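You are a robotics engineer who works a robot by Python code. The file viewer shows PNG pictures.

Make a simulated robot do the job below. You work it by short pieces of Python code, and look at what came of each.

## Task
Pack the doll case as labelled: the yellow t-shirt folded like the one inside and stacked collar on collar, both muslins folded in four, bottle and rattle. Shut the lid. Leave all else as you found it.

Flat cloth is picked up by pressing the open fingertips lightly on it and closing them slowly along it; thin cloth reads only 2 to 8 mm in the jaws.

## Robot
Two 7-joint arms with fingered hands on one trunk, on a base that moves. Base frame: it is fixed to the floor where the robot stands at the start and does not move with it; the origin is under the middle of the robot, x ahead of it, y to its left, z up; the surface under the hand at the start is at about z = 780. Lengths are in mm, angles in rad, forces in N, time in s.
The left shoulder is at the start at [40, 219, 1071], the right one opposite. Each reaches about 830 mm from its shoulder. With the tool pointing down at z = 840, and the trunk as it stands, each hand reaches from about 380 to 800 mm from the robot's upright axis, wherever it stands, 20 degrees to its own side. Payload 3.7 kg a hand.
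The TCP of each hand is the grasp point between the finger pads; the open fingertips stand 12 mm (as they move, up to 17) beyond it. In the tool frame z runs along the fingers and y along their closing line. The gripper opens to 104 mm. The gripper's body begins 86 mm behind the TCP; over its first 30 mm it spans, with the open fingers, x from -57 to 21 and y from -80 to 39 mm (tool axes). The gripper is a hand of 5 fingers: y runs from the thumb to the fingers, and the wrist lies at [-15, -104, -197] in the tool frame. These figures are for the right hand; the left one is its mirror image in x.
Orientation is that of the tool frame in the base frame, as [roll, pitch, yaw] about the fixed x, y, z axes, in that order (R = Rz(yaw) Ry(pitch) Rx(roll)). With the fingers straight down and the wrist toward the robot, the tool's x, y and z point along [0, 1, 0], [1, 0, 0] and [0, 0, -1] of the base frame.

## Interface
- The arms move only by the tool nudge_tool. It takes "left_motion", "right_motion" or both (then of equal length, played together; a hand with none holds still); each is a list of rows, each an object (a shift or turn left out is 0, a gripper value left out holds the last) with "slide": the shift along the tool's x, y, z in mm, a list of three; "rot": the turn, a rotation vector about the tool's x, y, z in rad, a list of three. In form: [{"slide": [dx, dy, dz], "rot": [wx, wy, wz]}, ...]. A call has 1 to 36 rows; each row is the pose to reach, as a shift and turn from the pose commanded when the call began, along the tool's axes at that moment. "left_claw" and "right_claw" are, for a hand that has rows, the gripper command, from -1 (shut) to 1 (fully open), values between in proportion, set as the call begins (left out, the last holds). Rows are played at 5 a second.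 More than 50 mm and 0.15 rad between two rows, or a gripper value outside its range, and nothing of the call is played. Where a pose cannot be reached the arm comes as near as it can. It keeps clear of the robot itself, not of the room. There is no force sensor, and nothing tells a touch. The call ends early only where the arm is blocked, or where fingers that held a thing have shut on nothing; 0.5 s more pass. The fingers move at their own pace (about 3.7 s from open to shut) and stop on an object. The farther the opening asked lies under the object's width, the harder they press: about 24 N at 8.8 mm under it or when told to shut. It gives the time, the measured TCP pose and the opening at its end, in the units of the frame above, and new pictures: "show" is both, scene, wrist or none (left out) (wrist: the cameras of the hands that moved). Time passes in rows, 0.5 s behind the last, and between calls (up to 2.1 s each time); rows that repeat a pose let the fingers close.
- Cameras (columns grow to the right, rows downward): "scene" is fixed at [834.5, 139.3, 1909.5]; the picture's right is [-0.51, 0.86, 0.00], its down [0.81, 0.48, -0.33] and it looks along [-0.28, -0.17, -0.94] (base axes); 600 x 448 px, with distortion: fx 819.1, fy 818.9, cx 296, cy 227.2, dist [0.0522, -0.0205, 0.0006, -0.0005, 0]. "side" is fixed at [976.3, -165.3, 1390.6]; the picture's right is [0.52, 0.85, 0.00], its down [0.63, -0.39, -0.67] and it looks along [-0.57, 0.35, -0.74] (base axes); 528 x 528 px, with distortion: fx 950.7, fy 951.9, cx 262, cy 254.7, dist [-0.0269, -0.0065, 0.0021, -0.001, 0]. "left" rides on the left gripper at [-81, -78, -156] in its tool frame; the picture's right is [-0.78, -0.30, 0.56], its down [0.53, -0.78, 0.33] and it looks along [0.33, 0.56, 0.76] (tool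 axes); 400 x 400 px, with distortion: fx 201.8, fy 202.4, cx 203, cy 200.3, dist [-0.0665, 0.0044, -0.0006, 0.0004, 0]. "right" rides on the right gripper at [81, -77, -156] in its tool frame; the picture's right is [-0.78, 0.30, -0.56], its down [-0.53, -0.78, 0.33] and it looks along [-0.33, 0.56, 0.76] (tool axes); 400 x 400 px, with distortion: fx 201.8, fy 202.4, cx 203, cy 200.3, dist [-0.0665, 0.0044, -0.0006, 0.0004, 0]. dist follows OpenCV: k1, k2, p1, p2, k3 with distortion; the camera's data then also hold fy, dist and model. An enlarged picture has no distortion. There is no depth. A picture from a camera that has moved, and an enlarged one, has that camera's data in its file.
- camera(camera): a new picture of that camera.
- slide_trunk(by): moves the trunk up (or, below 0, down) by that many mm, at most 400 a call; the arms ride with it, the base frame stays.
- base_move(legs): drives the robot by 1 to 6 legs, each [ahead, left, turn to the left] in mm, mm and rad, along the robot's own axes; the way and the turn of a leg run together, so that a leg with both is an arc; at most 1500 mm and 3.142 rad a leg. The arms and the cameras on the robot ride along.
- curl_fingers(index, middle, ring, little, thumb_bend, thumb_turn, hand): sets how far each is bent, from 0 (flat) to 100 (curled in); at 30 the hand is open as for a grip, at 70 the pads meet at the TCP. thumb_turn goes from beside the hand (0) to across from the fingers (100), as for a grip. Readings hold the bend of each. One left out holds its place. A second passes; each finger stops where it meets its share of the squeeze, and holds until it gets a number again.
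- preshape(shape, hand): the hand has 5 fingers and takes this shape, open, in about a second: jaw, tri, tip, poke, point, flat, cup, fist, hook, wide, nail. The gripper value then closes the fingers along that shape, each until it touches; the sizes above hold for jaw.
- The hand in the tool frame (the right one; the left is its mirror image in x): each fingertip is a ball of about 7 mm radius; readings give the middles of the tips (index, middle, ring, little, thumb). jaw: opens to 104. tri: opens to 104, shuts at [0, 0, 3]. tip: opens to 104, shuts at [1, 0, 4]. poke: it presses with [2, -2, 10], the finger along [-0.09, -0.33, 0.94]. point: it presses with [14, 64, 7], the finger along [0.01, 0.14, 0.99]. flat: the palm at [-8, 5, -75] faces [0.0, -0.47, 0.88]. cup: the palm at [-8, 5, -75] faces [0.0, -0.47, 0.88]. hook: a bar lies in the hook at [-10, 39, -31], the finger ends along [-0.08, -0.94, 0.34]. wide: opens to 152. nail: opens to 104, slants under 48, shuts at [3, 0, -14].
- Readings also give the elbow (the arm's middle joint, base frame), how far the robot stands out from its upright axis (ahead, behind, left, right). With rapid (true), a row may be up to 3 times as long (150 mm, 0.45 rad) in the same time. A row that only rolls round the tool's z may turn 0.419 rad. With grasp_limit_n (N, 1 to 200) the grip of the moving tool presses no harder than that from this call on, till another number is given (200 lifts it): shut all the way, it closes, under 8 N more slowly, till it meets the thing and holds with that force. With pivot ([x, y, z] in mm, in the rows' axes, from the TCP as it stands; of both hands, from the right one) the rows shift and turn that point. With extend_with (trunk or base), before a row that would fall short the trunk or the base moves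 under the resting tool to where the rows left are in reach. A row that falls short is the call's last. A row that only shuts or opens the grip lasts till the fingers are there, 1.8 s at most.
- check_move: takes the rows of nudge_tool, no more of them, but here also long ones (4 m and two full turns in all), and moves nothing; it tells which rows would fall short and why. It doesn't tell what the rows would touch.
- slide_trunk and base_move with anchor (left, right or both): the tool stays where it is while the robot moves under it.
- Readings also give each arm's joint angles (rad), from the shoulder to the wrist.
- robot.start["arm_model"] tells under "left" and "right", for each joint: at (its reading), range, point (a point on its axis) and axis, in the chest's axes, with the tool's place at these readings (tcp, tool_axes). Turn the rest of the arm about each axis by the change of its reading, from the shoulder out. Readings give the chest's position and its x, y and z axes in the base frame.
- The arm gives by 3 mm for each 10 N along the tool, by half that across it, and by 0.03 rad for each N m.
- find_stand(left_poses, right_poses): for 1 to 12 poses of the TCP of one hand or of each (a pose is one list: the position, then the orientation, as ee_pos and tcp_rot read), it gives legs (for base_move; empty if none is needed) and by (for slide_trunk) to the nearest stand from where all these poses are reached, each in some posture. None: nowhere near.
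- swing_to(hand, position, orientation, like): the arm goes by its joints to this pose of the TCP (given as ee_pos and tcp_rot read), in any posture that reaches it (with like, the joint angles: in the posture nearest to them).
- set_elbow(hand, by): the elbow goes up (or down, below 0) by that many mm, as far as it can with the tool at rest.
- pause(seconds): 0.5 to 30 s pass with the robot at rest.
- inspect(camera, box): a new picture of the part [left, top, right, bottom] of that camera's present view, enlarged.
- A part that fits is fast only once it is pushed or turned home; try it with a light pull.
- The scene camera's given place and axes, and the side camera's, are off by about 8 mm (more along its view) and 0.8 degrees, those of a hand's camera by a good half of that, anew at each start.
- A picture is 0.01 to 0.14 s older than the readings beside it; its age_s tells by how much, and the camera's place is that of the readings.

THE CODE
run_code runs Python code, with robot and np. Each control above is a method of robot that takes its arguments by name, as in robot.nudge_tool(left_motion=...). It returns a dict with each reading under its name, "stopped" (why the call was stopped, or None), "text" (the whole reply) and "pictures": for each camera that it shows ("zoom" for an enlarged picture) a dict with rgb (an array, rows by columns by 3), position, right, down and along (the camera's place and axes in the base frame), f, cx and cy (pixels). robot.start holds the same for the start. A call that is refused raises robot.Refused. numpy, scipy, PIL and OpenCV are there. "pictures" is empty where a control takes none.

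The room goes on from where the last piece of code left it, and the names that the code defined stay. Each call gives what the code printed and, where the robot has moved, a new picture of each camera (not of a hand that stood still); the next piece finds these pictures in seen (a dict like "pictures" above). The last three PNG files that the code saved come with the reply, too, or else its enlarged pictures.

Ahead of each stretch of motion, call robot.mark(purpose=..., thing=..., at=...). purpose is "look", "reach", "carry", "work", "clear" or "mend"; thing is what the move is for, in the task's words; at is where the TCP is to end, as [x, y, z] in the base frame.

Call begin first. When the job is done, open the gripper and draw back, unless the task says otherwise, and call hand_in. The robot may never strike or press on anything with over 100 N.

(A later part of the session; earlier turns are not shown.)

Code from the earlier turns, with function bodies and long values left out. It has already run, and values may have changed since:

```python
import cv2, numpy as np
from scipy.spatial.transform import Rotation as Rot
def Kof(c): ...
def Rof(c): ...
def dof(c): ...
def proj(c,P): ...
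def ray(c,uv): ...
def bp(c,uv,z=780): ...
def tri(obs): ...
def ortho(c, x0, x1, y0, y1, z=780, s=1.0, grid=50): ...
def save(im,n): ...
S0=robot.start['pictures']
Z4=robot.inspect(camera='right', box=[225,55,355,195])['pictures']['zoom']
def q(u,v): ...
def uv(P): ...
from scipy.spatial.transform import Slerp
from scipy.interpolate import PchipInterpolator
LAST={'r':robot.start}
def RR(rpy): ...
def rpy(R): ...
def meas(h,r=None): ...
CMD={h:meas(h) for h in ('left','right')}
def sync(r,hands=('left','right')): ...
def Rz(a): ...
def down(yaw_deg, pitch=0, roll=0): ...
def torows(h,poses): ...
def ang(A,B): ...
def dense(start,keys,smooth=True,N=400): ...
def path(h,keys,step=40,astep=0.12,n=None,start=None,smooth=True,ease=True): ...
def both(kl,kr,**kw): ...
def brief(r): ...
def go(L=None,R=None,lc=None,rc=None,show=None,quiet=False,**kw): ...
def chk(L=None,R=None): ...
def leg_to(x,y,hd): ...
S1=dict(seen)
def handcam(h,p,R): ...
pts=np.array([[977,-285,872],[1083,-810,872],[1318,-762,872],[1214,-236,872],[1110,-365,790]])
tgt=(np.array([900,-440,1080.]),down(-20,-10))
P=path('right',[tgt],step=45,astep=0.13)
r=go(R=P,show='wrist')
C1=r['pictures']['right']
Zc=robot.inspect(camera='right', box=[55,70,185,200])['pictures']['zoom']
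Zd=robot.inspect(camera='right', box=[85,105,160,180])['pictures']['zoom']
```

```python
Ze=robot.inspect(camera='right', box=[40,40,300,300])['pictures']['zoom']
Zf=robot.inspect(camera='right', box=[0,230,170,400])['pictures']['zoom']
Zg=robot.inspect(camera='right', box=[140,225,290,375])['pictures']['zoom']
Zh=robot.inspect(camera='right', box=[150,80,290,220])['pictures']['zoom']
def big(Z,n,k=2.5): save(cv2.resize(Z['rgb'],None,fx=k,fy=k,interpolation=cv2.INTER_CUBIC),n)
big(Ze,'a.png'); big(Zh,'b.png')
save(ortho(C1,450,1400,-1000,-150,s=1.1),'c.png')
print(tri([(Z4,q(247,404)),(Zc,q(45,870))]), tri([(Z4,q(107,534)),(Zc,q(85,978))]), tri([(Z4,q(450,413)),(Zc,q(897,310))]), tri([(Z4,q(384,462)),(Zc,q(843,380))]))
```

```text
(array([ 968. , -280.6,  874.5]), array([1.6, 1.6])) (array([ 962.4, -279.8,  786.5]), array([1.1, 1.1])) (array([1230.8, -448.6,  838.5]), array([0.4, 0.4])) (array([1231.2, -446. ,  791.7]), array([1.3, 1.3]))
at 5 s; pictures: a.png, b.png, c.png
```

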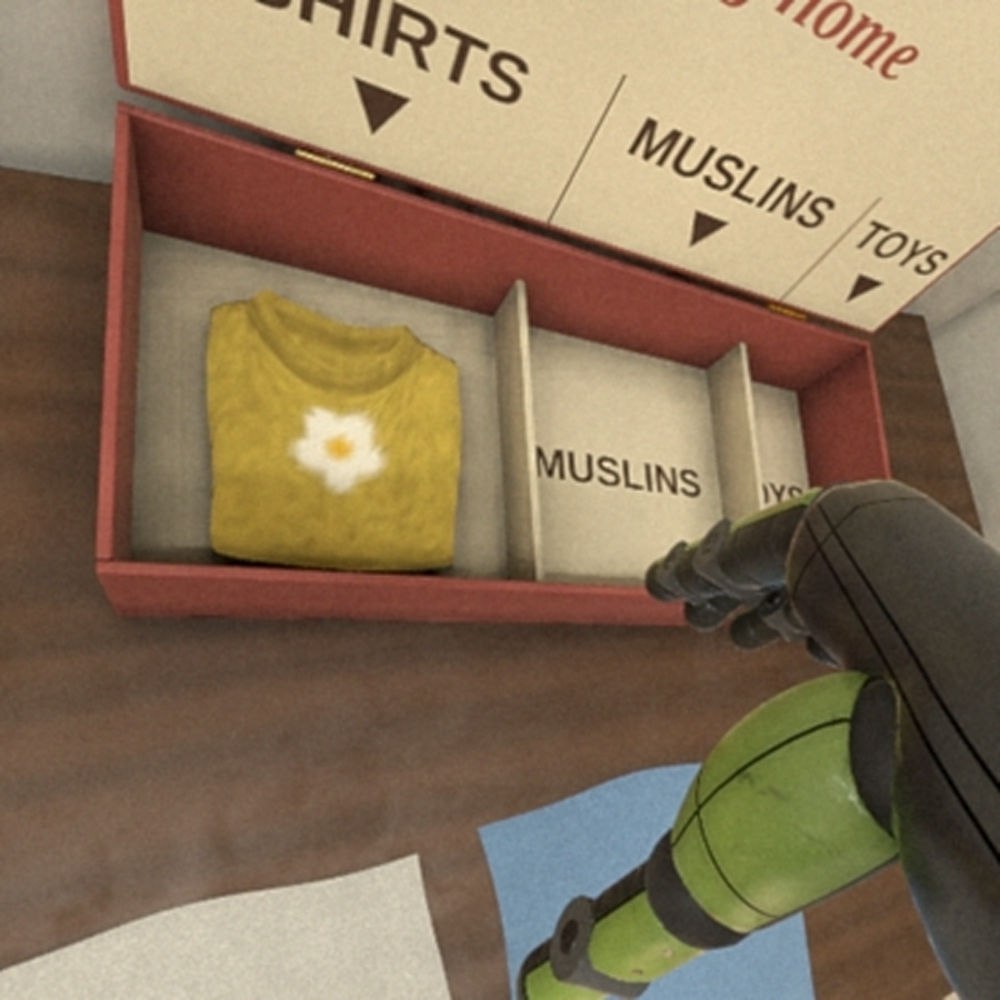

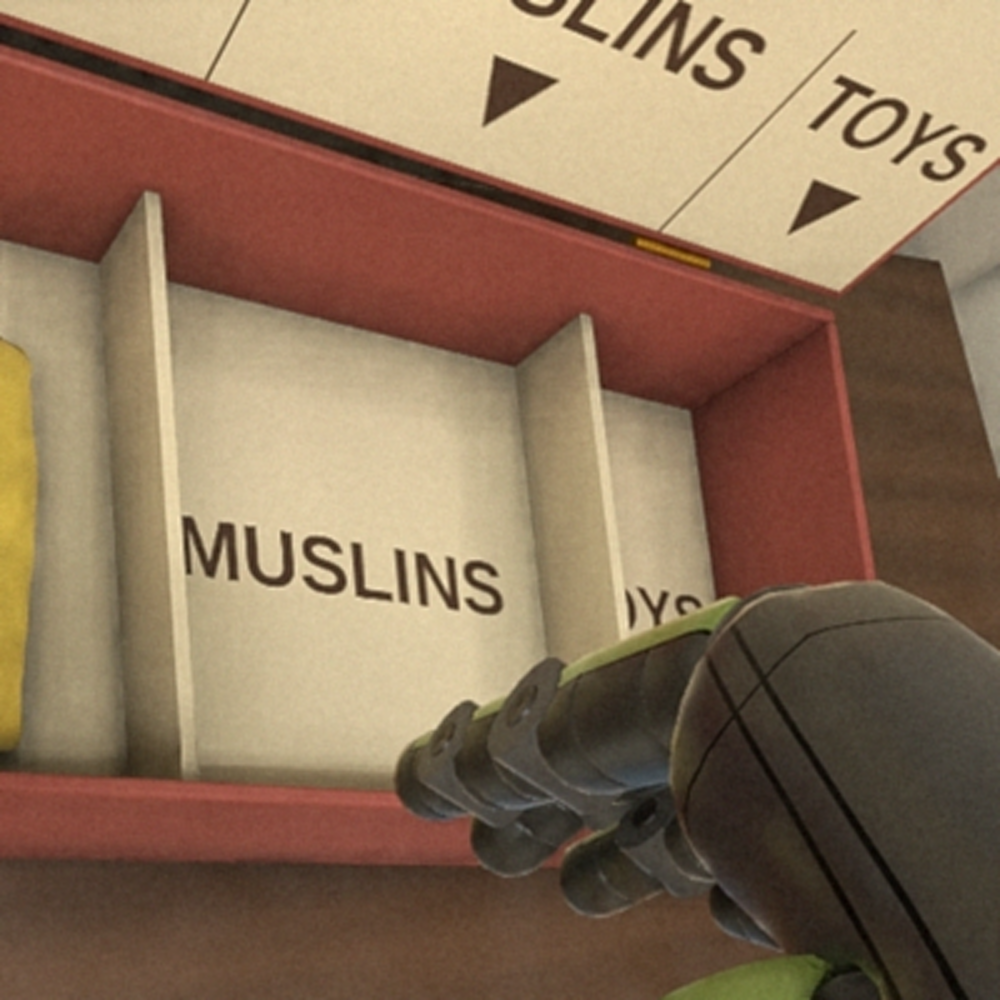

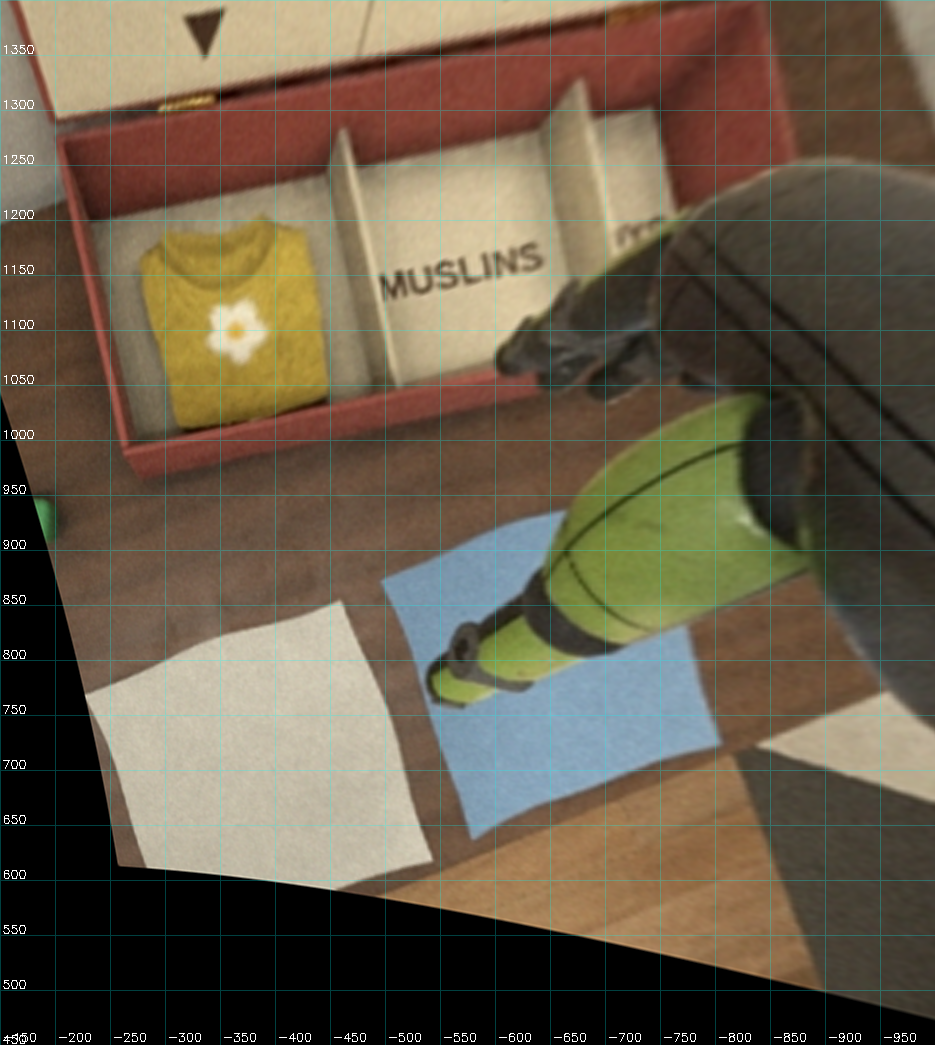

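```python
from scipy.optimize import least_squares
views={'scene':('scene',S0['scene']),'side':('side',S0['side']),'r0':('right',S0['right']),'l0':('left',S0['left']),'r1':('right',S1['right']),'l1':('left',S1['left']),'r2':('right',C1)}
feat={'hemL':(457,73),'hemR':(572,-167),'pitL':(640,160),'pitR':(757,-84),'slL1':(611,186),'slL2':(658,260),'slR1':(758,-123),'slR2':(845,-132),'flower':(740,58),'colL':(820,138),'colR':(860,52),
      'w1':(538,-303),'w2':(773,-220),'w3':(853,-460),'w4':(617,-543),'b1':(637,-578),'b2':(872,-497),'b4':(723,-805)}
rows=[]
for vn,(cn,c) in views.items():
    row=[]
    for fn,(x,y) in feat.items():
        im=ortho(c,x-30,x+30,y-30,y+30,s=1.3,grid=0).copy(); row.append(im)
    rows.append(np.hstack(row))
im=np.vstack(rows); print(im.shape); save(im,'a.png')
```

```text
(546, 1404, 3)
at 5 s; pictures: a.png
```

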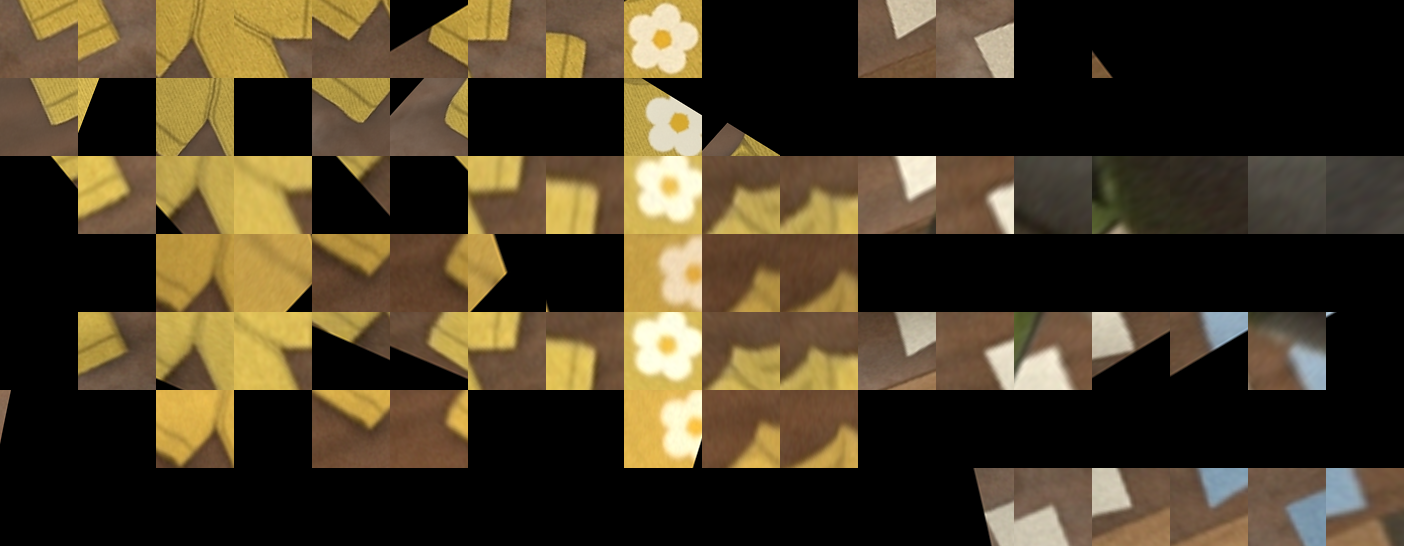

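```python
use={'scene':['hemL','hemR','pitL','pitR','slL1','slL2','slR1','slR2','flower','w1','w2'],
'side':['hemL','pitL','slL1','flower'],
'r0':['hemR','pitR','slR1','slR2','flower','colL','colR','w1','w2'],
'l0':['pitL','slL1','slL2','flower','colL','colR'],
'r1':['hemR','pitL','pitR','slL2','slR1','slR2','flower','colL','colR','w1','w2','w3','w4'],
'l1':['pitL','slL1','slL2','flower','colL','colR'],
'r2':['w3','w4','b1','b2','b4']}
# first guesses read from the mosaic (cell px)
off={'scene':(0,0),'side':(-5,-11),'r0':(3,-6),'l0':(-3,-20),'r1':(2,-5),'l1':(0,-20),'r2':(0,0)}
def corner(c,fn,x,y,s=4):
    H=22
    im=ortho(c,x-H,x+H,y-H,y+H,s=s,grid=0).astype(float)+1e-3
    valid=im.sum(2)>40
    if fn=='flower': g=(im[...,0]-im[...,2])/im.sum(2)
    elif fn[0]=='w': g=im[...,1]+im[...,2]
    elif fn[0]=='b': g=im[...,2]
    else: g=im[...,1]-im[...,2]
    return im.astype(np.uint8),cv2.GaussianBlur(g.astype(np.float32),(0,0),4),valid
ref={fn:('scene' if fn in use['scene'] and fn!='slL2' else 'r1' if fn in use['r1'] else 'r2') for fn in feat}
obs=[];tiles=[]
for vn in use:
    for fn in use[vn]:
        x,y=feat[fn]; rv=ref[fn]
        if fn in('colL','colR','slL2','w3','w4'): xr,yr=x+2,y-(3 if fn[0]!='w' else 0)
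        else: xr,yr=x,y
        _,gr,vr=corner(views[rv][1],fn,xr,yr)
        xx,yy=xr+off[vn][0]-off[rv][0],yr+off[vn][1]-off[rv][1]
        im,g,v=corner(views[vn][1],fn,xx,yy)
        k=44; m=cv2.matchTemplate(g,gr[k:-k,k:-k],cv2.TM_CCOEFF_NORMED); _,sc_,_,loc=cv2.minMaxLoc(m)
        P=np.array([xx-(loc[1]-k)/4,yy-(loc[0]-k)/4,780])
        obs.append((vn,fn,proj(views[vn][1],P)[0],sc_))
        im=im.copy(); cv2.drawMarker(im,(88+loc[0]-k,88+loc[1]-k),(255,0,0),0,16,1); cv2.putText(im,f'{vn} {fn} {sc_:.2f}',(2,14),0,0.5,(255,255,255),1)
        tiles.append(cv2.resize(im,(140,140)))
while len(tiles)%9: tiles.append(tiles[0]*0)
save(np.vstack([np.hstack(tiles[i:i+9]) for i in range(0,len(tiles),9)]),'a.png')
```

```text
at 5 s; pictures: a.png
```

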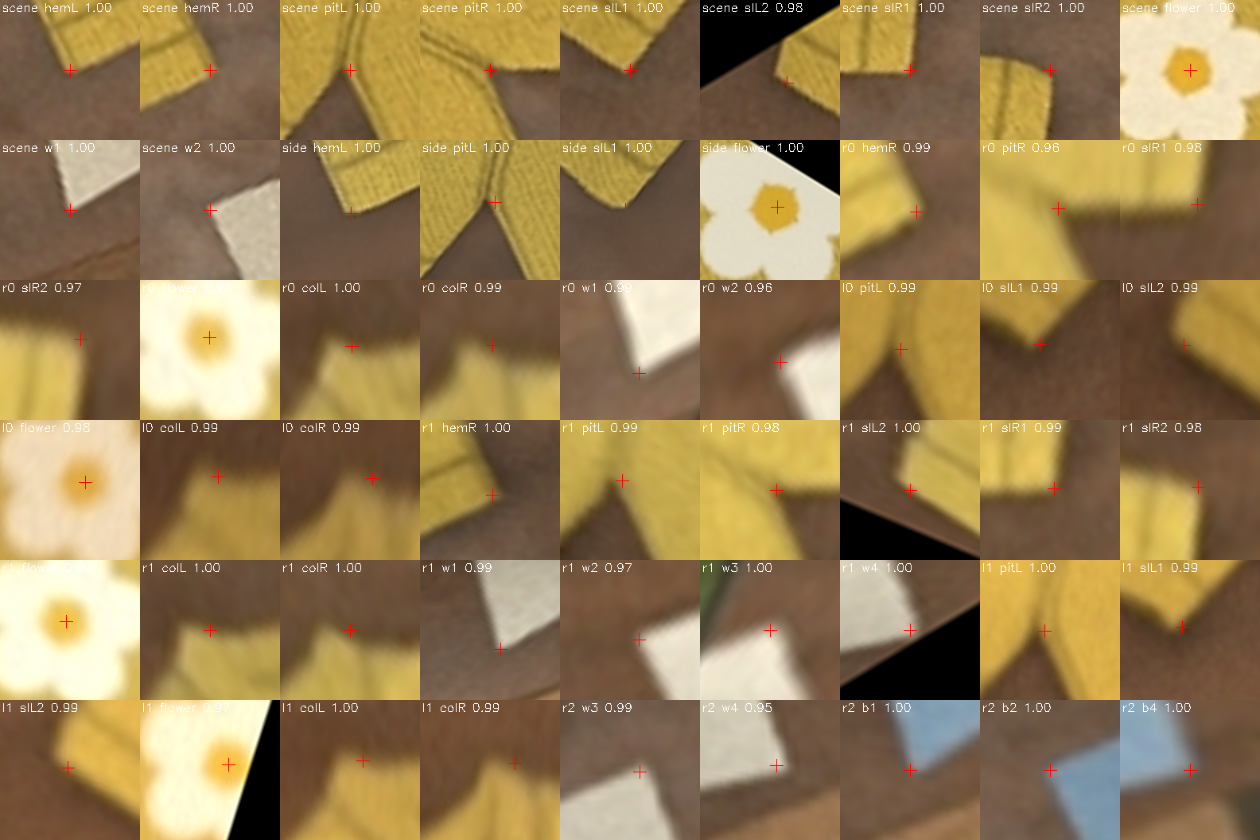

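```python
CAL={k:np.zeros(6) for k in ('scene','side','left','right')}
def fix(c,cn,x=None):
    x=CAL[cn] if x is None else x
    R=Rof(c); d=dict(c); d['position']=np.array(c['position'],float)+R.T@x[:3]
    R2=Rot.from_rotvec(x[3:]).as_matrix()@R; d['right'],d['down'],d['along']=R2; return d
extra=[ # 3D points: (name, cam, picture, px)
('FLT','right',Z4,q(247,404),'r0'),('FLT','right',Zc,q(45,870),'r2'),
('D1T','right',Z4,q(450,413),'r0'),('D1T','right',Zc,q(897,310),'r2'),
('D1B','right',Z4,q(384,462),'r0'),('D1B','right',Zc,q(843,380),'r2'),
('BRT','right',Z4,q(780,615),'r0'),('BRT','right',Zh,q(834,312),'r2'),
('BLT','right',Z4,q(245,115),'r0'),('BLT','right',Ze,q(119,102),'r2'),
('D2T','right',Z4,q(636,578),'r0'),('D2T','right',Zh,q(586,315),'r2'),
('D2B','right',Z4,q(566,616),'r0'),('D2B','right',Zh,q(516,365),'r2')]
names=list(feat); en=sorted(set(e[0] for e in extra)); cams=['scene','side','left','right']; hv=['r0','l0','r1','l1','r2']
def unpack(x):
    C={k:x[6*i:6*i+6] for i,k in enumerate(cams)}; z=x[24]; o=25
    Pn={n:np.r_[x[o+2*i:o+2*i+2],z] for i,n in enumerate(names)}; o+=2*len(names)
    for i,n in enumerate(en): Pn[n]=x[o+3*i:o+3*i+3]
    o+=3*len(en); D={v:x[o+6*i:o+6*i+6] for i,v in enumerate(hv)}
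    return C,z,Pn,D
def res(x):
    C,z,Pn,D=unpack(x); r=[]
    for vn,fn,px,_ in obs:
        cn,c=views[vn]; cc=fix(c,cn,C[cn]+D.get(vn,0)); r+=list((proj(cc,Pn[fn])[0]-px)/(0.5 if vn in hv else 0.7))
    for n,cn,c,px,vn in extra: r+=list((proj(fix(c,cn,C[cn]+D[vn]),Pn[n])[0]-px)/1.0)
    for k in cams:
        s=np.array([5,5,8,.008,.008,.008])*(1 if k in('scene','side') else 0.6); r+=list(C[k]/s)
    for v in hv: r+=list(D[v]/np.array([2,2,2,.003,.003,.003]))
    r.append((z-783)/8); return np.array(r)
x0=np.r_[np.zeros(24),783,np.array([feat[n] for n in names]).ravel(),np.concatenate([tri([(e[2],e[3]) for e in extra if e[0]==n])[0] for n in en]),np.zeros(30)]
sol=least_squares(res,x0,x_scale='jac',loss='soft_l1'); C,z,Pn,D=unpack(sol.x)
cov=np.linalg.inv(sol.jac.T@sol.jac)
print('z',z,np.sqrt(cov[24,24]),'rms',np.sqrt(np.mean(sol.fun**2)))
for k in C: print(k,C[k].round(4))
for k in D: print(k,D[k].round(4))
for n in Pn: print(n,Pn[n].round(1))
CAL.update({k:C[k].copy() for k in C})
```

```text
z 784.7085951440323 3.600273014919838 rms 0.5596374287692556
scene [-1.2078 -0.1689 -0.7463 -0.0057  0.0033 -0.0116]
side [ 2.7932e+00 -5.6630e-01  3.9953e+00 -7.0000e-04 -2.7000e-03 -8.0000e-04]
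left [-1.00170e+00 -1.08830e+00  1.35608e+01  2.30000e-03  1.30000e-03
  1.12000e-02]
right [ 7.5200e-01  1.7752e+00 -1.1677e+00  1.3000e-03 -1.0000e-03  3.2000e-03]
r0 [ 2.129e-01 -3.726e-01  5.974e-01 -3.000e-04  5.000e-04  1.600e-03]
l0 [-2.281e-01 -9.710e-02  5.717e-01  4.000e-04  3.000e-04  7.000e-04]
r1 [-8.177e-01  3.749e-01 -6.766e-01  4.000e-04  3.000e-04 -3.000e-04]
l1 [-1.967e-01 -3.636e-01  2.376e-01  5.000e-04  2.000e-04  1.100e-03]
r2 [ 9.653e-01  7.193e-01 -1.287e-01  3.000e-04 -1.200e-03 -1.000e-04]
hemL [456.4  65.5 784.7]
hemR [ 569.3 -175.4  784.7]
pitL [639.9 150.8 784.7]
pitR [753.7 -94.1 784.7]
slL1 [611.8 176.8 784.7]
slL2 [655.3 247.6 784.7]
slR1 [ 754.9 -132.5  784.7]
slR2 [ 841.6 -142.4  784.7]
flower [738.3  47.9 784.7]
colL [814.9 128.7 784.7]
colR [854.2  43.2 784.7]
w1 [ 531.5 -312.1  784.7]
w2 [ 767.6 -229.8  784.7]
w3 [ 849.4 -460.   784.7]
w4 [ 616.1 -542.5  784.7]
b1 [ 634.7 -580.2  784.7]
b2 [ 868.6 -499.   784.7]
b4 [ 720.4 -806.7  784.7]
BLT [1191.1 -232.6  876. ]
BRT [1289.9 -738.4  881.8]
D1B [1229.3 -447.4  791.5]
D1T [1229.  -450.5  838. ]
D2B [1269.4 -637.3  791.2]
D2T [1266.2 -638.5  840.3]
FLT [ 965.3 -281.5  874.6]
at 5 s; pictures: none, as the robot has not moved
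```

```python
def tips(h,r=None):
    r=r or LAST['r']; p,R=meas(h,r); return p+np.array(r[h+'_fingertips'])@R.T
def zoom(cam,box): return robot.inspect(camera=cam,box=[int(b) for b in box])['pictures']['zoom']
def drawball(im,c,P,k,col,rad=7):
    u=proj(c,P)[0]; d=P-c['position']; n=np.cross(d,[0.3,0.2,1]); n/=np.linalg.norm(n); m=np.cross(d,n); m/=np.linalg.norm(m)
    pts=proj(c,[P+rad*(np.cos(a)*n+np.sin(a)*m) for a in np.linspace(0,6.283,40)])
    cv2.polylines(im,[((pts+.5)*k-.5).round().astype(np.int32)],True,col,1)
tl=[];ZT={}
for h in ('left','right'):
    T=tips(h); c=robot.camera(camera=h)['pictures'][h]
    for i in (0,4):
        u=proj(c,T[i])[0]; Z=zoom(h,[u[0]-34,u[1]-34,u[0]+34,u[1]+34]); ZT[h,i]=(Z,T[i])
        im=cv2.resize(Z['rgb'],None,fx=1.25,fy=1.25,interpolation=cv2.INTER_CUBIC)
        for t in T: drawball(im,Z,t,1.25,(255,0,0)); drawball(im,fix(Z,h),t,1.25,(0,255,255))
        tl.append(im)
save(np.vstack([np.hstack(tl[:2]),np.hstack(tl[2:])]),'a.png')
print(LAST['r']['left_fingertips'],LAST['r']['right_fingertips'])
```

```text
[[-6.0, 57.1, 3.8], [10.9, 58.9, 3.5], [28.4, 59.7, -0.6], [43.1, 56.5, -18.9], [0.2, -59.0, 2.7]] [[6.0, 58.0, 3.1], [-10.9, 58.7, 3.7], [-28.1, 59.1, 0.2], [-42.8, 56.7, -19.4], [-0.3, -59.2, 1.7]]
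at 5 s; pictures: a.png
```

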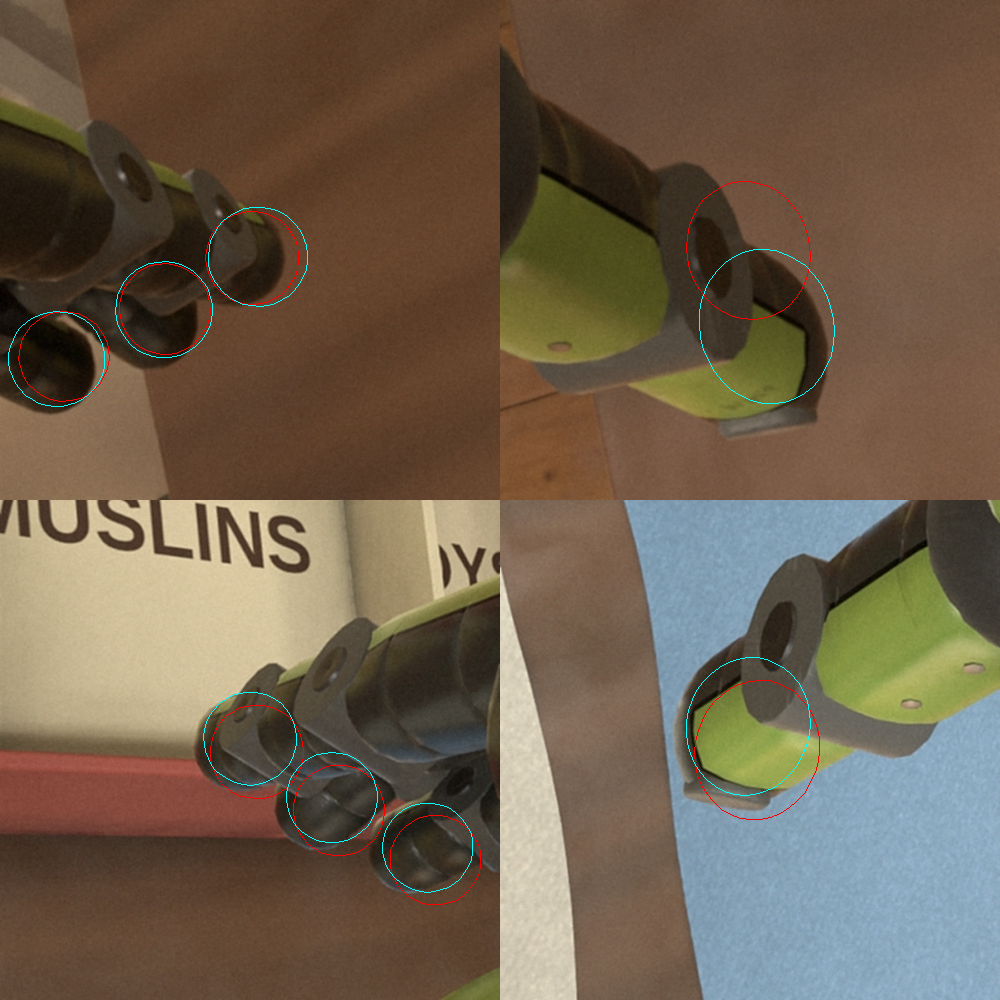

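```python
TL=tips('left');TR=tips('right')
tobs=[('left',ZT['left',0][0],TL[0],(235,258)),('left',ZT['left',0][0],TL[1],(151,318)),('left',ZT['left',0][0],TL[2],(50,365)),('left',ZT['left',4][0],TL[4],(261,328)),
('right',ZT['right',0][0],TR[0],(242,242)),('right',ZT['right',0][0],TR[1],(321,305)),('right',ZT['right',0][0],TR[2],(416,348)),('right',ZT['right',4][0],TR[4],(239,228))]
def res2(x):
    C,z,Pn,D=unpack(x); r=list(res(x))
    for h,Z,P,px in tobs: r+=list((proj(fix(Z,h,C[h]),P)[0]-np.array(px)/1.25)/4)
    return np.array(r)
sol=least_squares(res2,sol.x,x_scale='jac',loss='soft_l1'); C,z,Pn,D=unpack(sol.x)
cov=np.linalg.inv(sol.jac.T@sol.jac)
print('z',z,np.sqrt(cov[24,24]),'rms',np.sqrt(np.mean(sol.fun**2)))
for k in C: print(k,C[k].round(4))
for k in D: print(k,D[k].round(4))
for n in Pn: print(n,Pn[n].round(1))
CAL.update({k:C[k].copy() for k in C})
class Fr:
    def __init__(s,o,deg): s.o=np.array([o[0],o[1],0.]); s.deg=deg; s.R=Rz(np.radians(deg))
    def w(s,a,b,z): return s.o+s.R@np.array([a,b,z],float)
    def l(s,P): return s.R.T@(np.array(P,float)-s.o)
    def cam(s,c):
        d=dict(c); d['position']=s.l(c['position'])
        for k in('right','down','along'): d[k]=s.R.T@c[k]
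        return d
hm=(Pn['hemL']+Pn['hemR'])/2; pm=(Pn['pitL']+Pn['pitR'])/2
SF=Fr(hm,np.degrees(np.arctan2(*(pm-hm)[[1,0]]))); print(SF.o,SF.deg)
d=Pn['BRT']-Pn['BLT']; CF=Fr(Pn['FLT'],np.degrees(np.arctan2(d[1],d[0]))+90); print(CF.o,CF.deg)
for n in en: print(n,CF.l(Pn[n]).round(1))
save(ortho(SF.cam(fix(S1['right'],'right')),-120,520,-330,330,z=z,s=1.5),'a.png')
save(ortho(CF.cam(fix(Zc,'right')),-30,260,-260,30,z=810,s=3),'b.png')
```

```text
z 785.5510489944152 2.1334668961074175 rms 0.5876088337834718
scene [-1.3437 -0.1739 -0.0858 -0.0062  0.0039 -0.0123]
side [ 2.0244e+00 -6.2420e-01  4.0675e+00 -6.0000e-04 -2.7000e-03 -1.7000e-03]
left [-9.26000e-02 -1.60900e+00  1.33879e+01  1.40000e-03 -4.00000e-04
  8.80000e-03]
right [ 1.8199  0.9064 -1.6886  0.0025 -0.0019  0.0032]
r0 [-7.080e-02 -6.000e-02  7.478e-01  0.000e+00  6.000e-04  1.800e-03]
l0 [-8.961e-01 -6.209e-01  6.432e-01  1.000e-04  8.000e-04  1.600e-03]
r1 [-1.1761e+00  9.6710e-01 -6.6940e-01  1.0000e-03  7.0000e-04 -1.0000e-04]
l1 [-6.888e-01 -6.308e-01  1.733e-01  4.000e-04  5.000e-04  2.000e-03]
r2 [ 1.0479e+00  9.1150e-01  6.6800e-02  5.0000e-04 -1.4000e-03 -1.0000e-04]
hemL [456.7  64.6 785.6]
hemR [ 569.3 -176.2  785.6]
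pitL [640.1 149.6 785.6]
pitR [753.6 -95.1 785.6]
slL1 [612.  175.6 785.6]
slL2 [655.5 246.2 785.6]
slR1 [ 754.8 -133.4  785.6]
slR2 [ 841.3 -143.4  785.6]
flower [738.1  46.8 785.6]
colL [814.6 127.2 785.6]
colR [853.7  41.8 785.6]
w1 [ 531.4 -312.9  785.6]
w2 [ 767.5 -230.7  785.6]
w3 [ 849.4 -461.2  785.6]
w4 [ 615.9 -543.8  785.6]
b1 [ 634.4 -581.6  785.6]
b2 [ 868.7 -500.4  785.6]
b4 [ 720.  -808.6  785.6]
BLT [1191.8 -233.9  876.1]
BRT [1290.3 -740.3  882.4]
D1B [1229.8 -449.   791.8]
D1T [1229.5 -452.1  838.4]
D2B [1269.8 -639.2  791.6]
D2T [1266.7 -640.4  840.8]
FLT [ 965.8 -282.7  875. ]
[513.03064408 -55.79867827   0.        ] 24.321252436372898
[ 965.76016568 -282.66248484    0.        ] 11.008469785075803
BLT [231.2   4.7 876.1]
BRT [ 231.2 -511.2  882.4]
D1B [ 227.4 -213.7  791.8]
D1T [ 226.6 -216.7  838.4]
D2B [ 230.3 -408.   791.6]
D2T [ 227.1 -408.6  840.8]
FLT [  0.   0. 875.]
at 5 s; pictures: a.png, b.png
```

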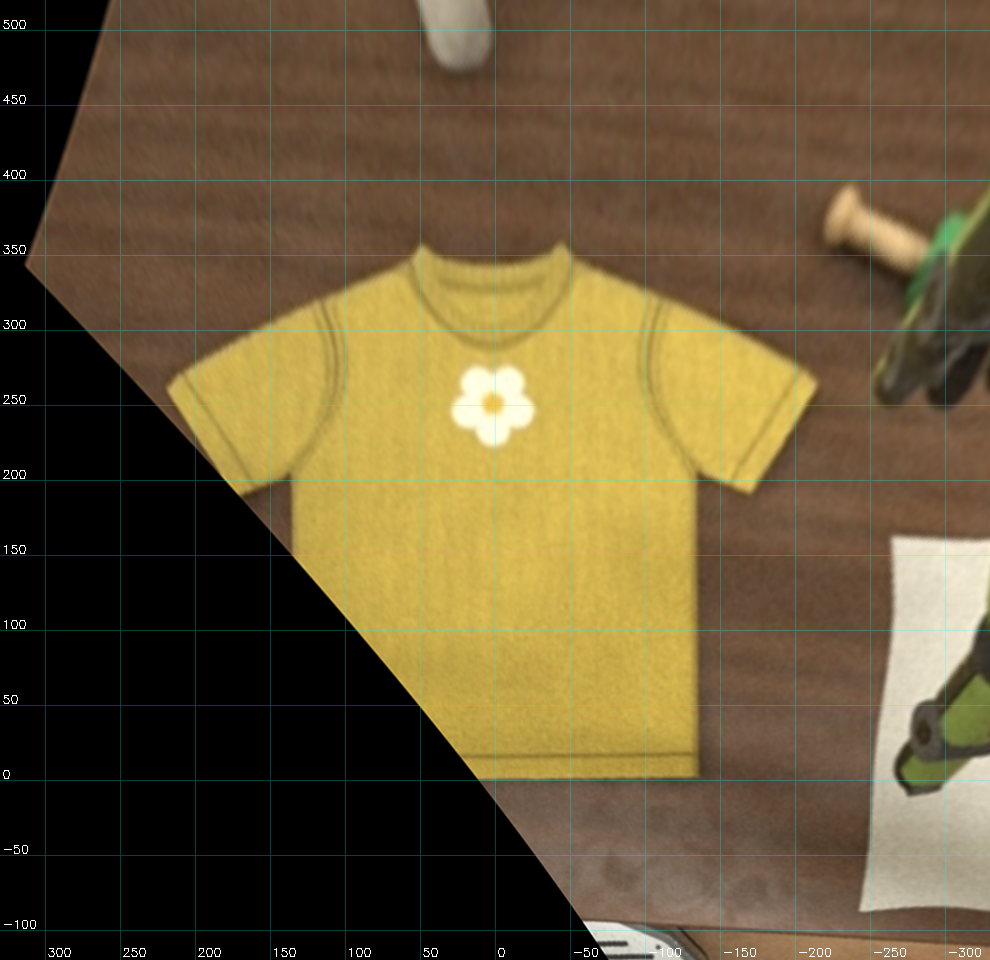

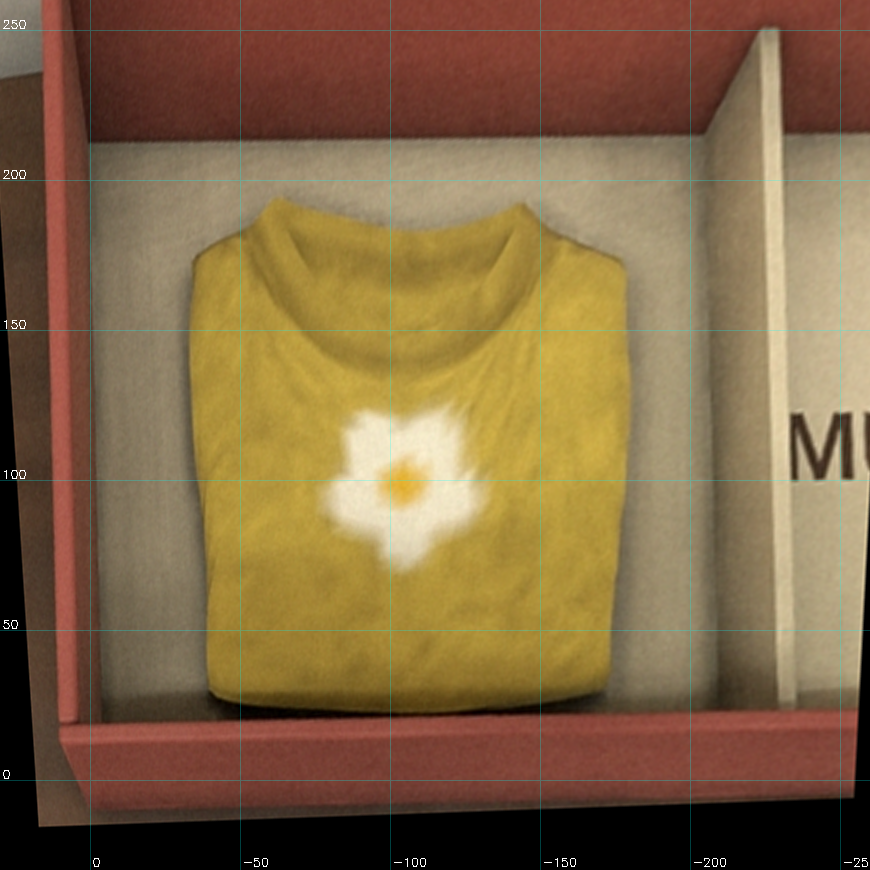

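```python
A=zoom('side',[140,220,290,370]); B=zoom('scene',[0,150,190,340]); Cc=zoom('side',[360,290,520,450])
big(A,'a.png',1.7); big(B,'b.png',2); big(Cc,'c.png',1.7)
AM=robot.start['arm_model']
def fk(h,qv):
    m=AM[h]; R=np.eye(3); t=np.zeros(3); pts=[]; axs=[]
    for i in range(7):
        a=np.array(m['axis'][i]); a=a/np.linalg.norm(a); p=np.array(m['point'][i])
        pts.append(R@p+t); axs.append(R@a)
        Ri=Rot.from_rotvec(a*(qv[i]-m['at'][i])).as_matrix(); t=t+R@(p-Ri@p); R=R@Ri
    return R@np.array(m['tcp'])+t, R@np.array(m['tool_axes']).T, np.array(pts), np.array(axs)
def chest(r=None):
    r=r or LAST['r']; return np.array(r['chest position']),np.array(r['chest axes']).T
for h in('left','right'):
    p,R,pts,_=fk(h,LAST['r'][h+'_joint angles']); o,Rc=chest(); print(o+Rc@p,meas(h)[0],ang(Rc@R,meas(h)[1]))
    print((R.T@(pts[4:]-p).T).T.round(0), np.linalg.norm(pts[3]-pts[1]),np.linalg.norm(pts[5]-pts[3]))
```

```text
[493.75360662 255.89378942 909.00141737] [495.  256.7 907.2] 0.002608591968765841
[[ 108. -226.  -70.]
 [  15. -105. -197.]
 [  15.  -71. -153.]] 317.8769064704238 293.46941898192085
[ 898.05711093 -441.85738917 1081.54319095] [ 900.  -440.6 1080.6] 0.003043582312845983
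[[ -79. -258.  -88.]
 [ -15. -104. -197.]
 [ -15.  -71. -153.]] 317.84043661309903 293.4884006028233
at 5 s; pictures: a.png, b.png, c.png
```

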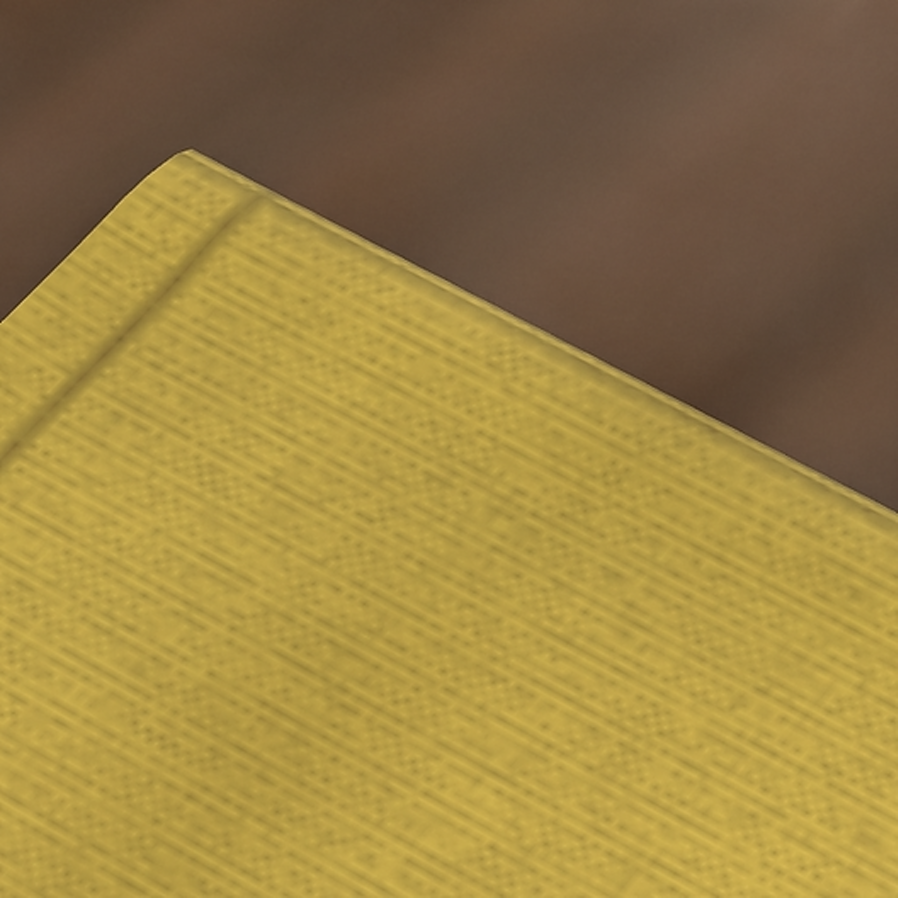

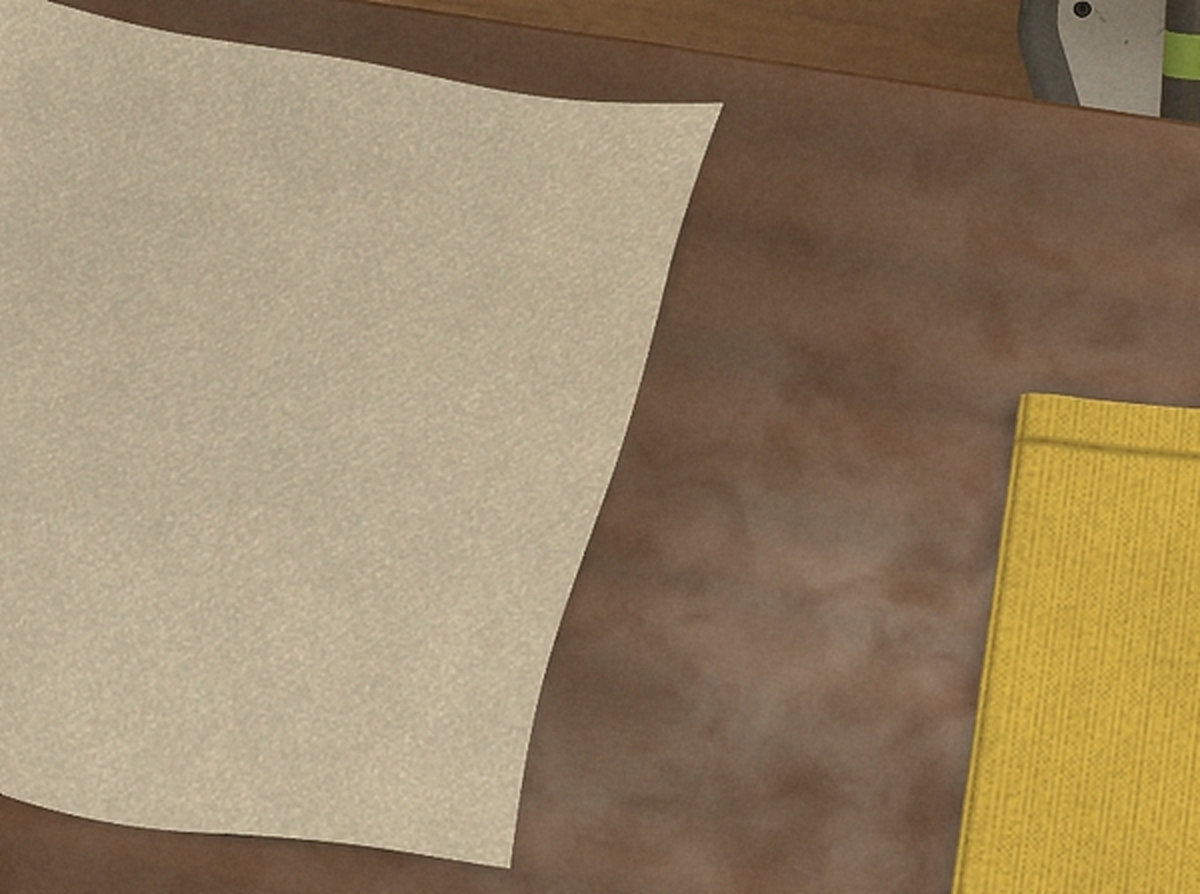

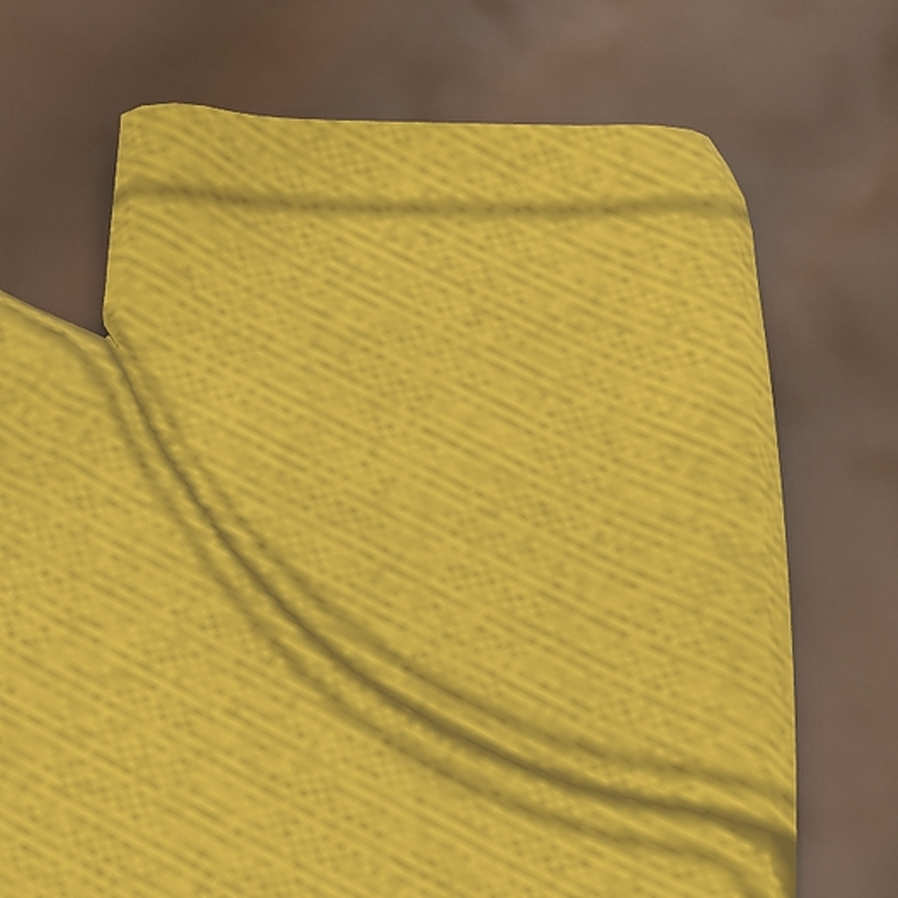

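```python
brief(LAST['r'])
def ik(h,p,R,q0,it=40,elbow_pref=0.0):
    rng=np.array(AM[h]['range']); qv=np.array(q0,float); mid=rng.mean(1); half=(rng[:,1]-rng[:,0])/2
    for k in range(it):
        pp,RRr,pts,axs=fk(h,qv)
        e=np.r_[p-pp,300*Rot.from_matrix(R@RRr.T).as_rotvec()]
        J=np.vstack([np.cross(axs,pp-pts).T,300*axs.T])
        Ji=J.T@np.linalg.inv(J@J.T+25*np.eye(6)); n=np.linalg.norm(e)
        dq=Ji@(e*min(1,80/max(n,1e-9)))
        if k<it-8:
            x=(qv-mid)/half; dq+=(np.eye(7)-Ji@J)@(-0.25*x**5)
        qv=np.clip(qv+np.clip(dq,-.3,.3),rng[:,0],rng[:,1])
    pp,RRr,pts,axs=fk(h,qv)
    return qv,np.linalg.norm(np.r_[p-pp,300*Rot.from_matrix(R@RRr.T).as_rotvec()]),pts,np.min(np.minimum(qv-rng[:,0],rng[:,1]-qv)[[0,1,2,4,5,6]])
def evalstand(B,zc,poses,verbose=True):
    # B: Fr of base; poses: {hand:[(p,R),..]} in world
    out={}
    for h,ps in poses.items():
        qv=np.array(LAST['r'][h+'_joint angles']); L=[]
        for p,R in ps:
            pl=B.l(p)-np.array([3,0,zc]); qv,e,pts,mg=ik(h,pl,B.R.T@R,qv)
            L.append((qv,e,pts,mg))
            if verbose: print(h[0],SF.l(p).round(0),'err %.1f marg %.2f reach %.0f'%(e,mg,np.linalg.norm(pts[5]-pts[1])),qv.round(2),'el',(pts[3]+[0,0,zc]).round(0),'wr',(pts[5]+[0,0,zc]).round(0))
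        out[h]=L
    return out
D0=SF.deg; ZT0=795
def P2(a,b,z,yaw,pitch=0,roll=0): return (SF.w(a,b,z),down(D0+yaw,pitch,roll))
poses={'right':[P2(312,-72,ZT0,90),P2(312,60,ZT0+145,90),P2(312,72,ZT0,90),P2(312,-60,ZT0+145,90)],
       'left':[P2(20,-72,ZT0,-90),P2(20,60,ZT0+145,-90),P2(20,72,ZT0,-90),P2(20,-60,ZT0+145,-90)]}
for a,b,hd in [(-290,0,0),(-310,40,12)]:
    print('stand',a,b,hd); evalstand(Fr(SF.w(a,b,0),D0+hd),1071,poses)
print(SF.l([128.4,-222.4,0]))
```

```text
t=5.2 stopped=None
 left: [495.  256.7 907.2] err=[-0.4 -0.1  0.3] aerr=0.002 w=103.7 q=[0.838, 0.74, -0.394, 1.881, 0.768, -1.716, 0.494] el=[163.0, 264.0, 924.8]
 right: [ 900.  -440.6 1080.6] err=[ 0.  -0.6  0.6] aerr=0.002 w=103.7 q=[1.951, 0.501, -1.052, 0.134, -2.396, 1.543, -2.815] el=[555.0, -418.9, 1187.9]
 base [128.4, -222.4, 0.43] chest [134.1, -220.2, 1071.3]
stand -290 0 0
r [312. -72. 795.] err 477.3 marg 0.00 reach 609 [ 1.36  0.08 -1.07  0.31 -1.44  1.39 -3.  ] el [ 351. -226. 1015.] wr [ 640. -184.  989.]
r [312.  60. 940.] err 403.5 marg 0.00 reach 611 [ 1.72 -0.37 -1.09  0.03 -1.39  1.49 -3.  ] el [ 324.  -89. 1123.] wr [ 598.    8. 1159.]
r [312.  72. 795.] err 449.3 marg 0.00 reach 611 [ 1.37 -0.2  -1.16  0.16 -1.43  1.24 -3.  ] el [ 341. -139. 1019.] wr [619. -57. 975.]
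r [312. -60. 940.] err 454.7 marg 0.00 reach 611 [ 1.65 -0.04 -1.1   0.12 -1.39  1.59 -3.  ] el [ 352. -188. 1108.] wr [ 643. -161. 1140.]
l [ 20. -72. 795.] err 0.0 marg 0.76 reach 349 [ 0.99  0.36 -1.26  2.06  1.14 -1.24 -0.03] el [296. 313. 911.] wr [322.  33. 992.]
l [ 20.  60. 940.] err 0.0 marg 0.73 reach 296 [ 1.38  0.8  -1.09  2.26  1.76 -1.28 -0.12] el [ 269.  435. 1036.] wr [ 322.  165. 1137.]
l [ 20.  72. 795.] err 0.0 marg 0.94 reach 298 [ 1.02  0.88 -1.25  2.26  1.42 -1.07 -0.31] el [225. 452. 964.] wr [322. 176. 992.]
l [ 20. -60. 940.] err 0.0 marg 0.81 reach 339 [ 1.5   0.41 -1.27  2.1   1.58 -1.2   0.13] el [ 337.  327. 1058.] wr [ 322.   45. 1137.]
stand -310 40 12
r [312. -72. 795.] err 447.4 marg 0.00 reach 594 [ 1.27  0.46 -0.96  0.6  -1.49  1.44 -3.  ] el [ 321. -345.  997.] wr [ 614. -347.  997.]
r [312.  60. 940.] err 340.2 marg 0.00 reach 591 [ 1.53  0.26 -1.04  0.65 -1.47  1.5  -3.  ] el [ 349. -284. 1071.] wr [ 625. -212. 1143.]
r [312.  72. 795.] err 411.0 marg 0.00 reach 604 [ 1.34  0.16 -1.06  0.44 -1.49  1.3  -3.  ] el [ 348. -253. 1010.] wr [ 637. -203.  998.]
r [312. -60. 940.] err 372.4 marg 0.00 reach 582 [ 1.49  0.5  -0.97  0.76 -1.45  1.62 -3.  ] el [ 324. -357. 1060.] wr [ 605. -330. 1143.]
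l [ 20. -72. 795.] err 0.0 marg 0.43 reach 427 [ 1.1   0.03 -1.37  1.73  1.24 -1.17 -0.19] el [324. 208. 932.] wr [333. -79. 992.]
l [ 20.  60. 940.] err 0.0 marg 0.74 reach 370 [ 1.45  0.41 -1.22  1.98  1.73 -1.26 -0.22] el [ 336.  327. 1044.] wr [ 360.   50. 1137.]
l [ 20.  72. 795.] err 0.0 marg 0.88 reach 369 [ 1.14  0.48 -1.36  1.98  1.45 -1.12 -0.38] el [305. 347. 955.] wr [363.  62. 992.]
l [ 20. -60. 940.] err 0.0 marg 0.46 reach 418 [ 1.54  0.06 -1.33  1.77  1.64 -1.16 -0.07] el [ 356.  217. 1068.] wr [ 335.  -67. 1137.]
[-419.11004776    6.59550112    0.        ]
at 5 s; pictures: none, as the robot has not moved
```

```python
def follow(h,B,zc,ps,q0=None,verbose=True,F=None):
    F=F or SF
    qv=np.array(LAST['r'][h+'_joint angles'] if q0 is None else q0,float); L=[]
    for p,R in ps:
        pl=B.l(p)-np.array([3,0,zc]); Rl=B.R.T@R
        p0,R0,_,_=fk(h,qv); R0=Rot.from_matrix(R0).as_matrix(); n=int(max(np.linalg.norm(pl-p0)/60,ang(R0,Rl)/0.2))+1
        sl=Slerp([0,1],Rot.from_matrix([R0,Rl]))
        for k in range(1,n+1): qv,e,pts,mg=ik(h,p0+(pl-p0)*k/n,sl(k/n).as_matrix(),qv,it=12 if k<n else 25)
        L.append((qv,e,pts,mg))
        if verbose: print(h[0],F.l(p).round(0),'err %.1f marg %.2f reach %.0f'%(e,mg,np.linalg.norm(pts[5]-pts[1])),qv.round(2),'el',(pts[3]+[0,0,zc]).round(0),'wr',(pts[5]+[0,0,zc]).round(0))
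    return L
for a,b,hd in [(-290,0,0),(-310,40,12)]:
    print('stand',a,b,hd); B=Fr(SF.w(a,b,0),D0+hd)
    follow('right',B,1071,poses['right'],robot.start['right_joint angles'])
    follow('right',B,1071,poses['right'],[1.2,0.8,-0.9,1.6,1.2,-1.5,1.0])
```

```text
stand -290 0 0
r [312. -72. 795.] err 487.6 marg 0.00 reach 610 [ 1.37  0.05 -1.08  0.25 -1.44  1.39 -3.  ] el [ 352. -219. 1019.] wr [ 642. -186.  988.]
r [312.  60. 940.] err 362.1 marg 0.00 reach 609 [ 1.64 -0.23 -1.1   0.32 -1.42  1.47 -3.  ] el [ 342. -130. 1103.] wr [ 601.   -3. 1154.]
r [312.  72. 795.] err 458.3 marg 0.00 reach 611 [ 1.42 -0.31 -1.12  0.03 -1.42  1.26 -3.  ] el [ 333. -106. 1037.] wr [612. -26. 991.]
r [312. -60. 940.] err 1008.9 marg 0.00 reach 611 [ 2.97 -0.02  0.02  0.03 -0.31  2.01 -3.  ] el [  73. -212. 1387.] wr [ 133. -205. 1675.]
r [312. -72. 795.] err 0.0 marg 0.63 reach 583 [ 1.26  0.24 -1.05  0.74  1.64 -1.38 -1.2 ] el [ 339. -277.  985.] wr [ 614. -176.  992.]
r [312.  60. 940.] err 0.0 marg 0.28 reach 605 [ 1.58 -0.12 -1.06  0.41  1.67 -1.46 -1.06] el [ 351. -163. 1086.] wr [ 614.  -44. 1137.]
r [312.  72. 795.] err 0.0 marg 0.19 reach 611 [ 1.37 -0.22 -1.04  0.23  1.58 -1.28 -1.27] el [ 340. -135. 1022.] wr [614. -32. 992.]
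r [312. -60. 940.] err 0.0 marg 0.47 reach 582 [ 1.51  0.22 -1.07  0.75  1.73 -1.54 -1.04] el [ 351. -273. 1063.] wr [ 614. -164. 1137.]
stand -310 40 12
r [312. -72. 795.] err 444.7 marg 0.00 reach 593 [ 1.27  0.46 -0.96  0.62 -1.48  1.44 -3.  ] el [ 320. -347.  996.] wr [ 613. -346.  997.]
r [312.  60. 940.] err 340.2 marg 0.00 reach 591 [ 1.53  0.26 -1.03  0.65 -1.48  1.5  -3.  ] el [ 350. -283. 1070.] wr [ 625. -212. 1143.]
r [312.  72. 795.] err 409.8 marg 0.00 reach 604 [ 1.34  0.16 -1.06  0.45 -1.49  1.3  -3.  ] el [ 348. -253. 1010.] wr [ 637. -203.  998.]
r [312. -60. 940.] err 372.1 marg 0.00 reach 582 [ 1.49  0.5  -0.96  0.76 -1.46  1.62 -3.  ] el [ 325. -357. 1059.] wr [ 605. -330. 1143.]
r [312. -72. 795.] err 0.0 marg 0.62 reach 557 [ 1.16  0.63 -0.98  0.98  1.7  -1.38 -1.16] el [ 286. -394.  976.] wr [ 575. -344.  992.]
r [312.  60. 940.] err 0.0 marg 0.54 reach 568 [ 1.49  0.37 -1.08  0.89  1.71 -1.46 -0.87] el [ 340. -318. 1056.] wr [ 603. -215. 1137.]
r [312.  72. 795.] err 0.0 marg 0.73 reach 573 [ 1.24  0.33 -1.07  0.85  1.62 -1.27 -1.01] el [ 330. -306.  982.] wr [ 605. -203.  992.]
r [312. -60. 940.] err 0.0 marg 0.46 reach 555 [ 1.46  0.64 -1.07  1.    1.81 -1.54 -0.99] el [ 303. -394. 1053.] wr [ 578. -332. 1137.]
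at 5 s; pictures: none, as the robot has not moved
```

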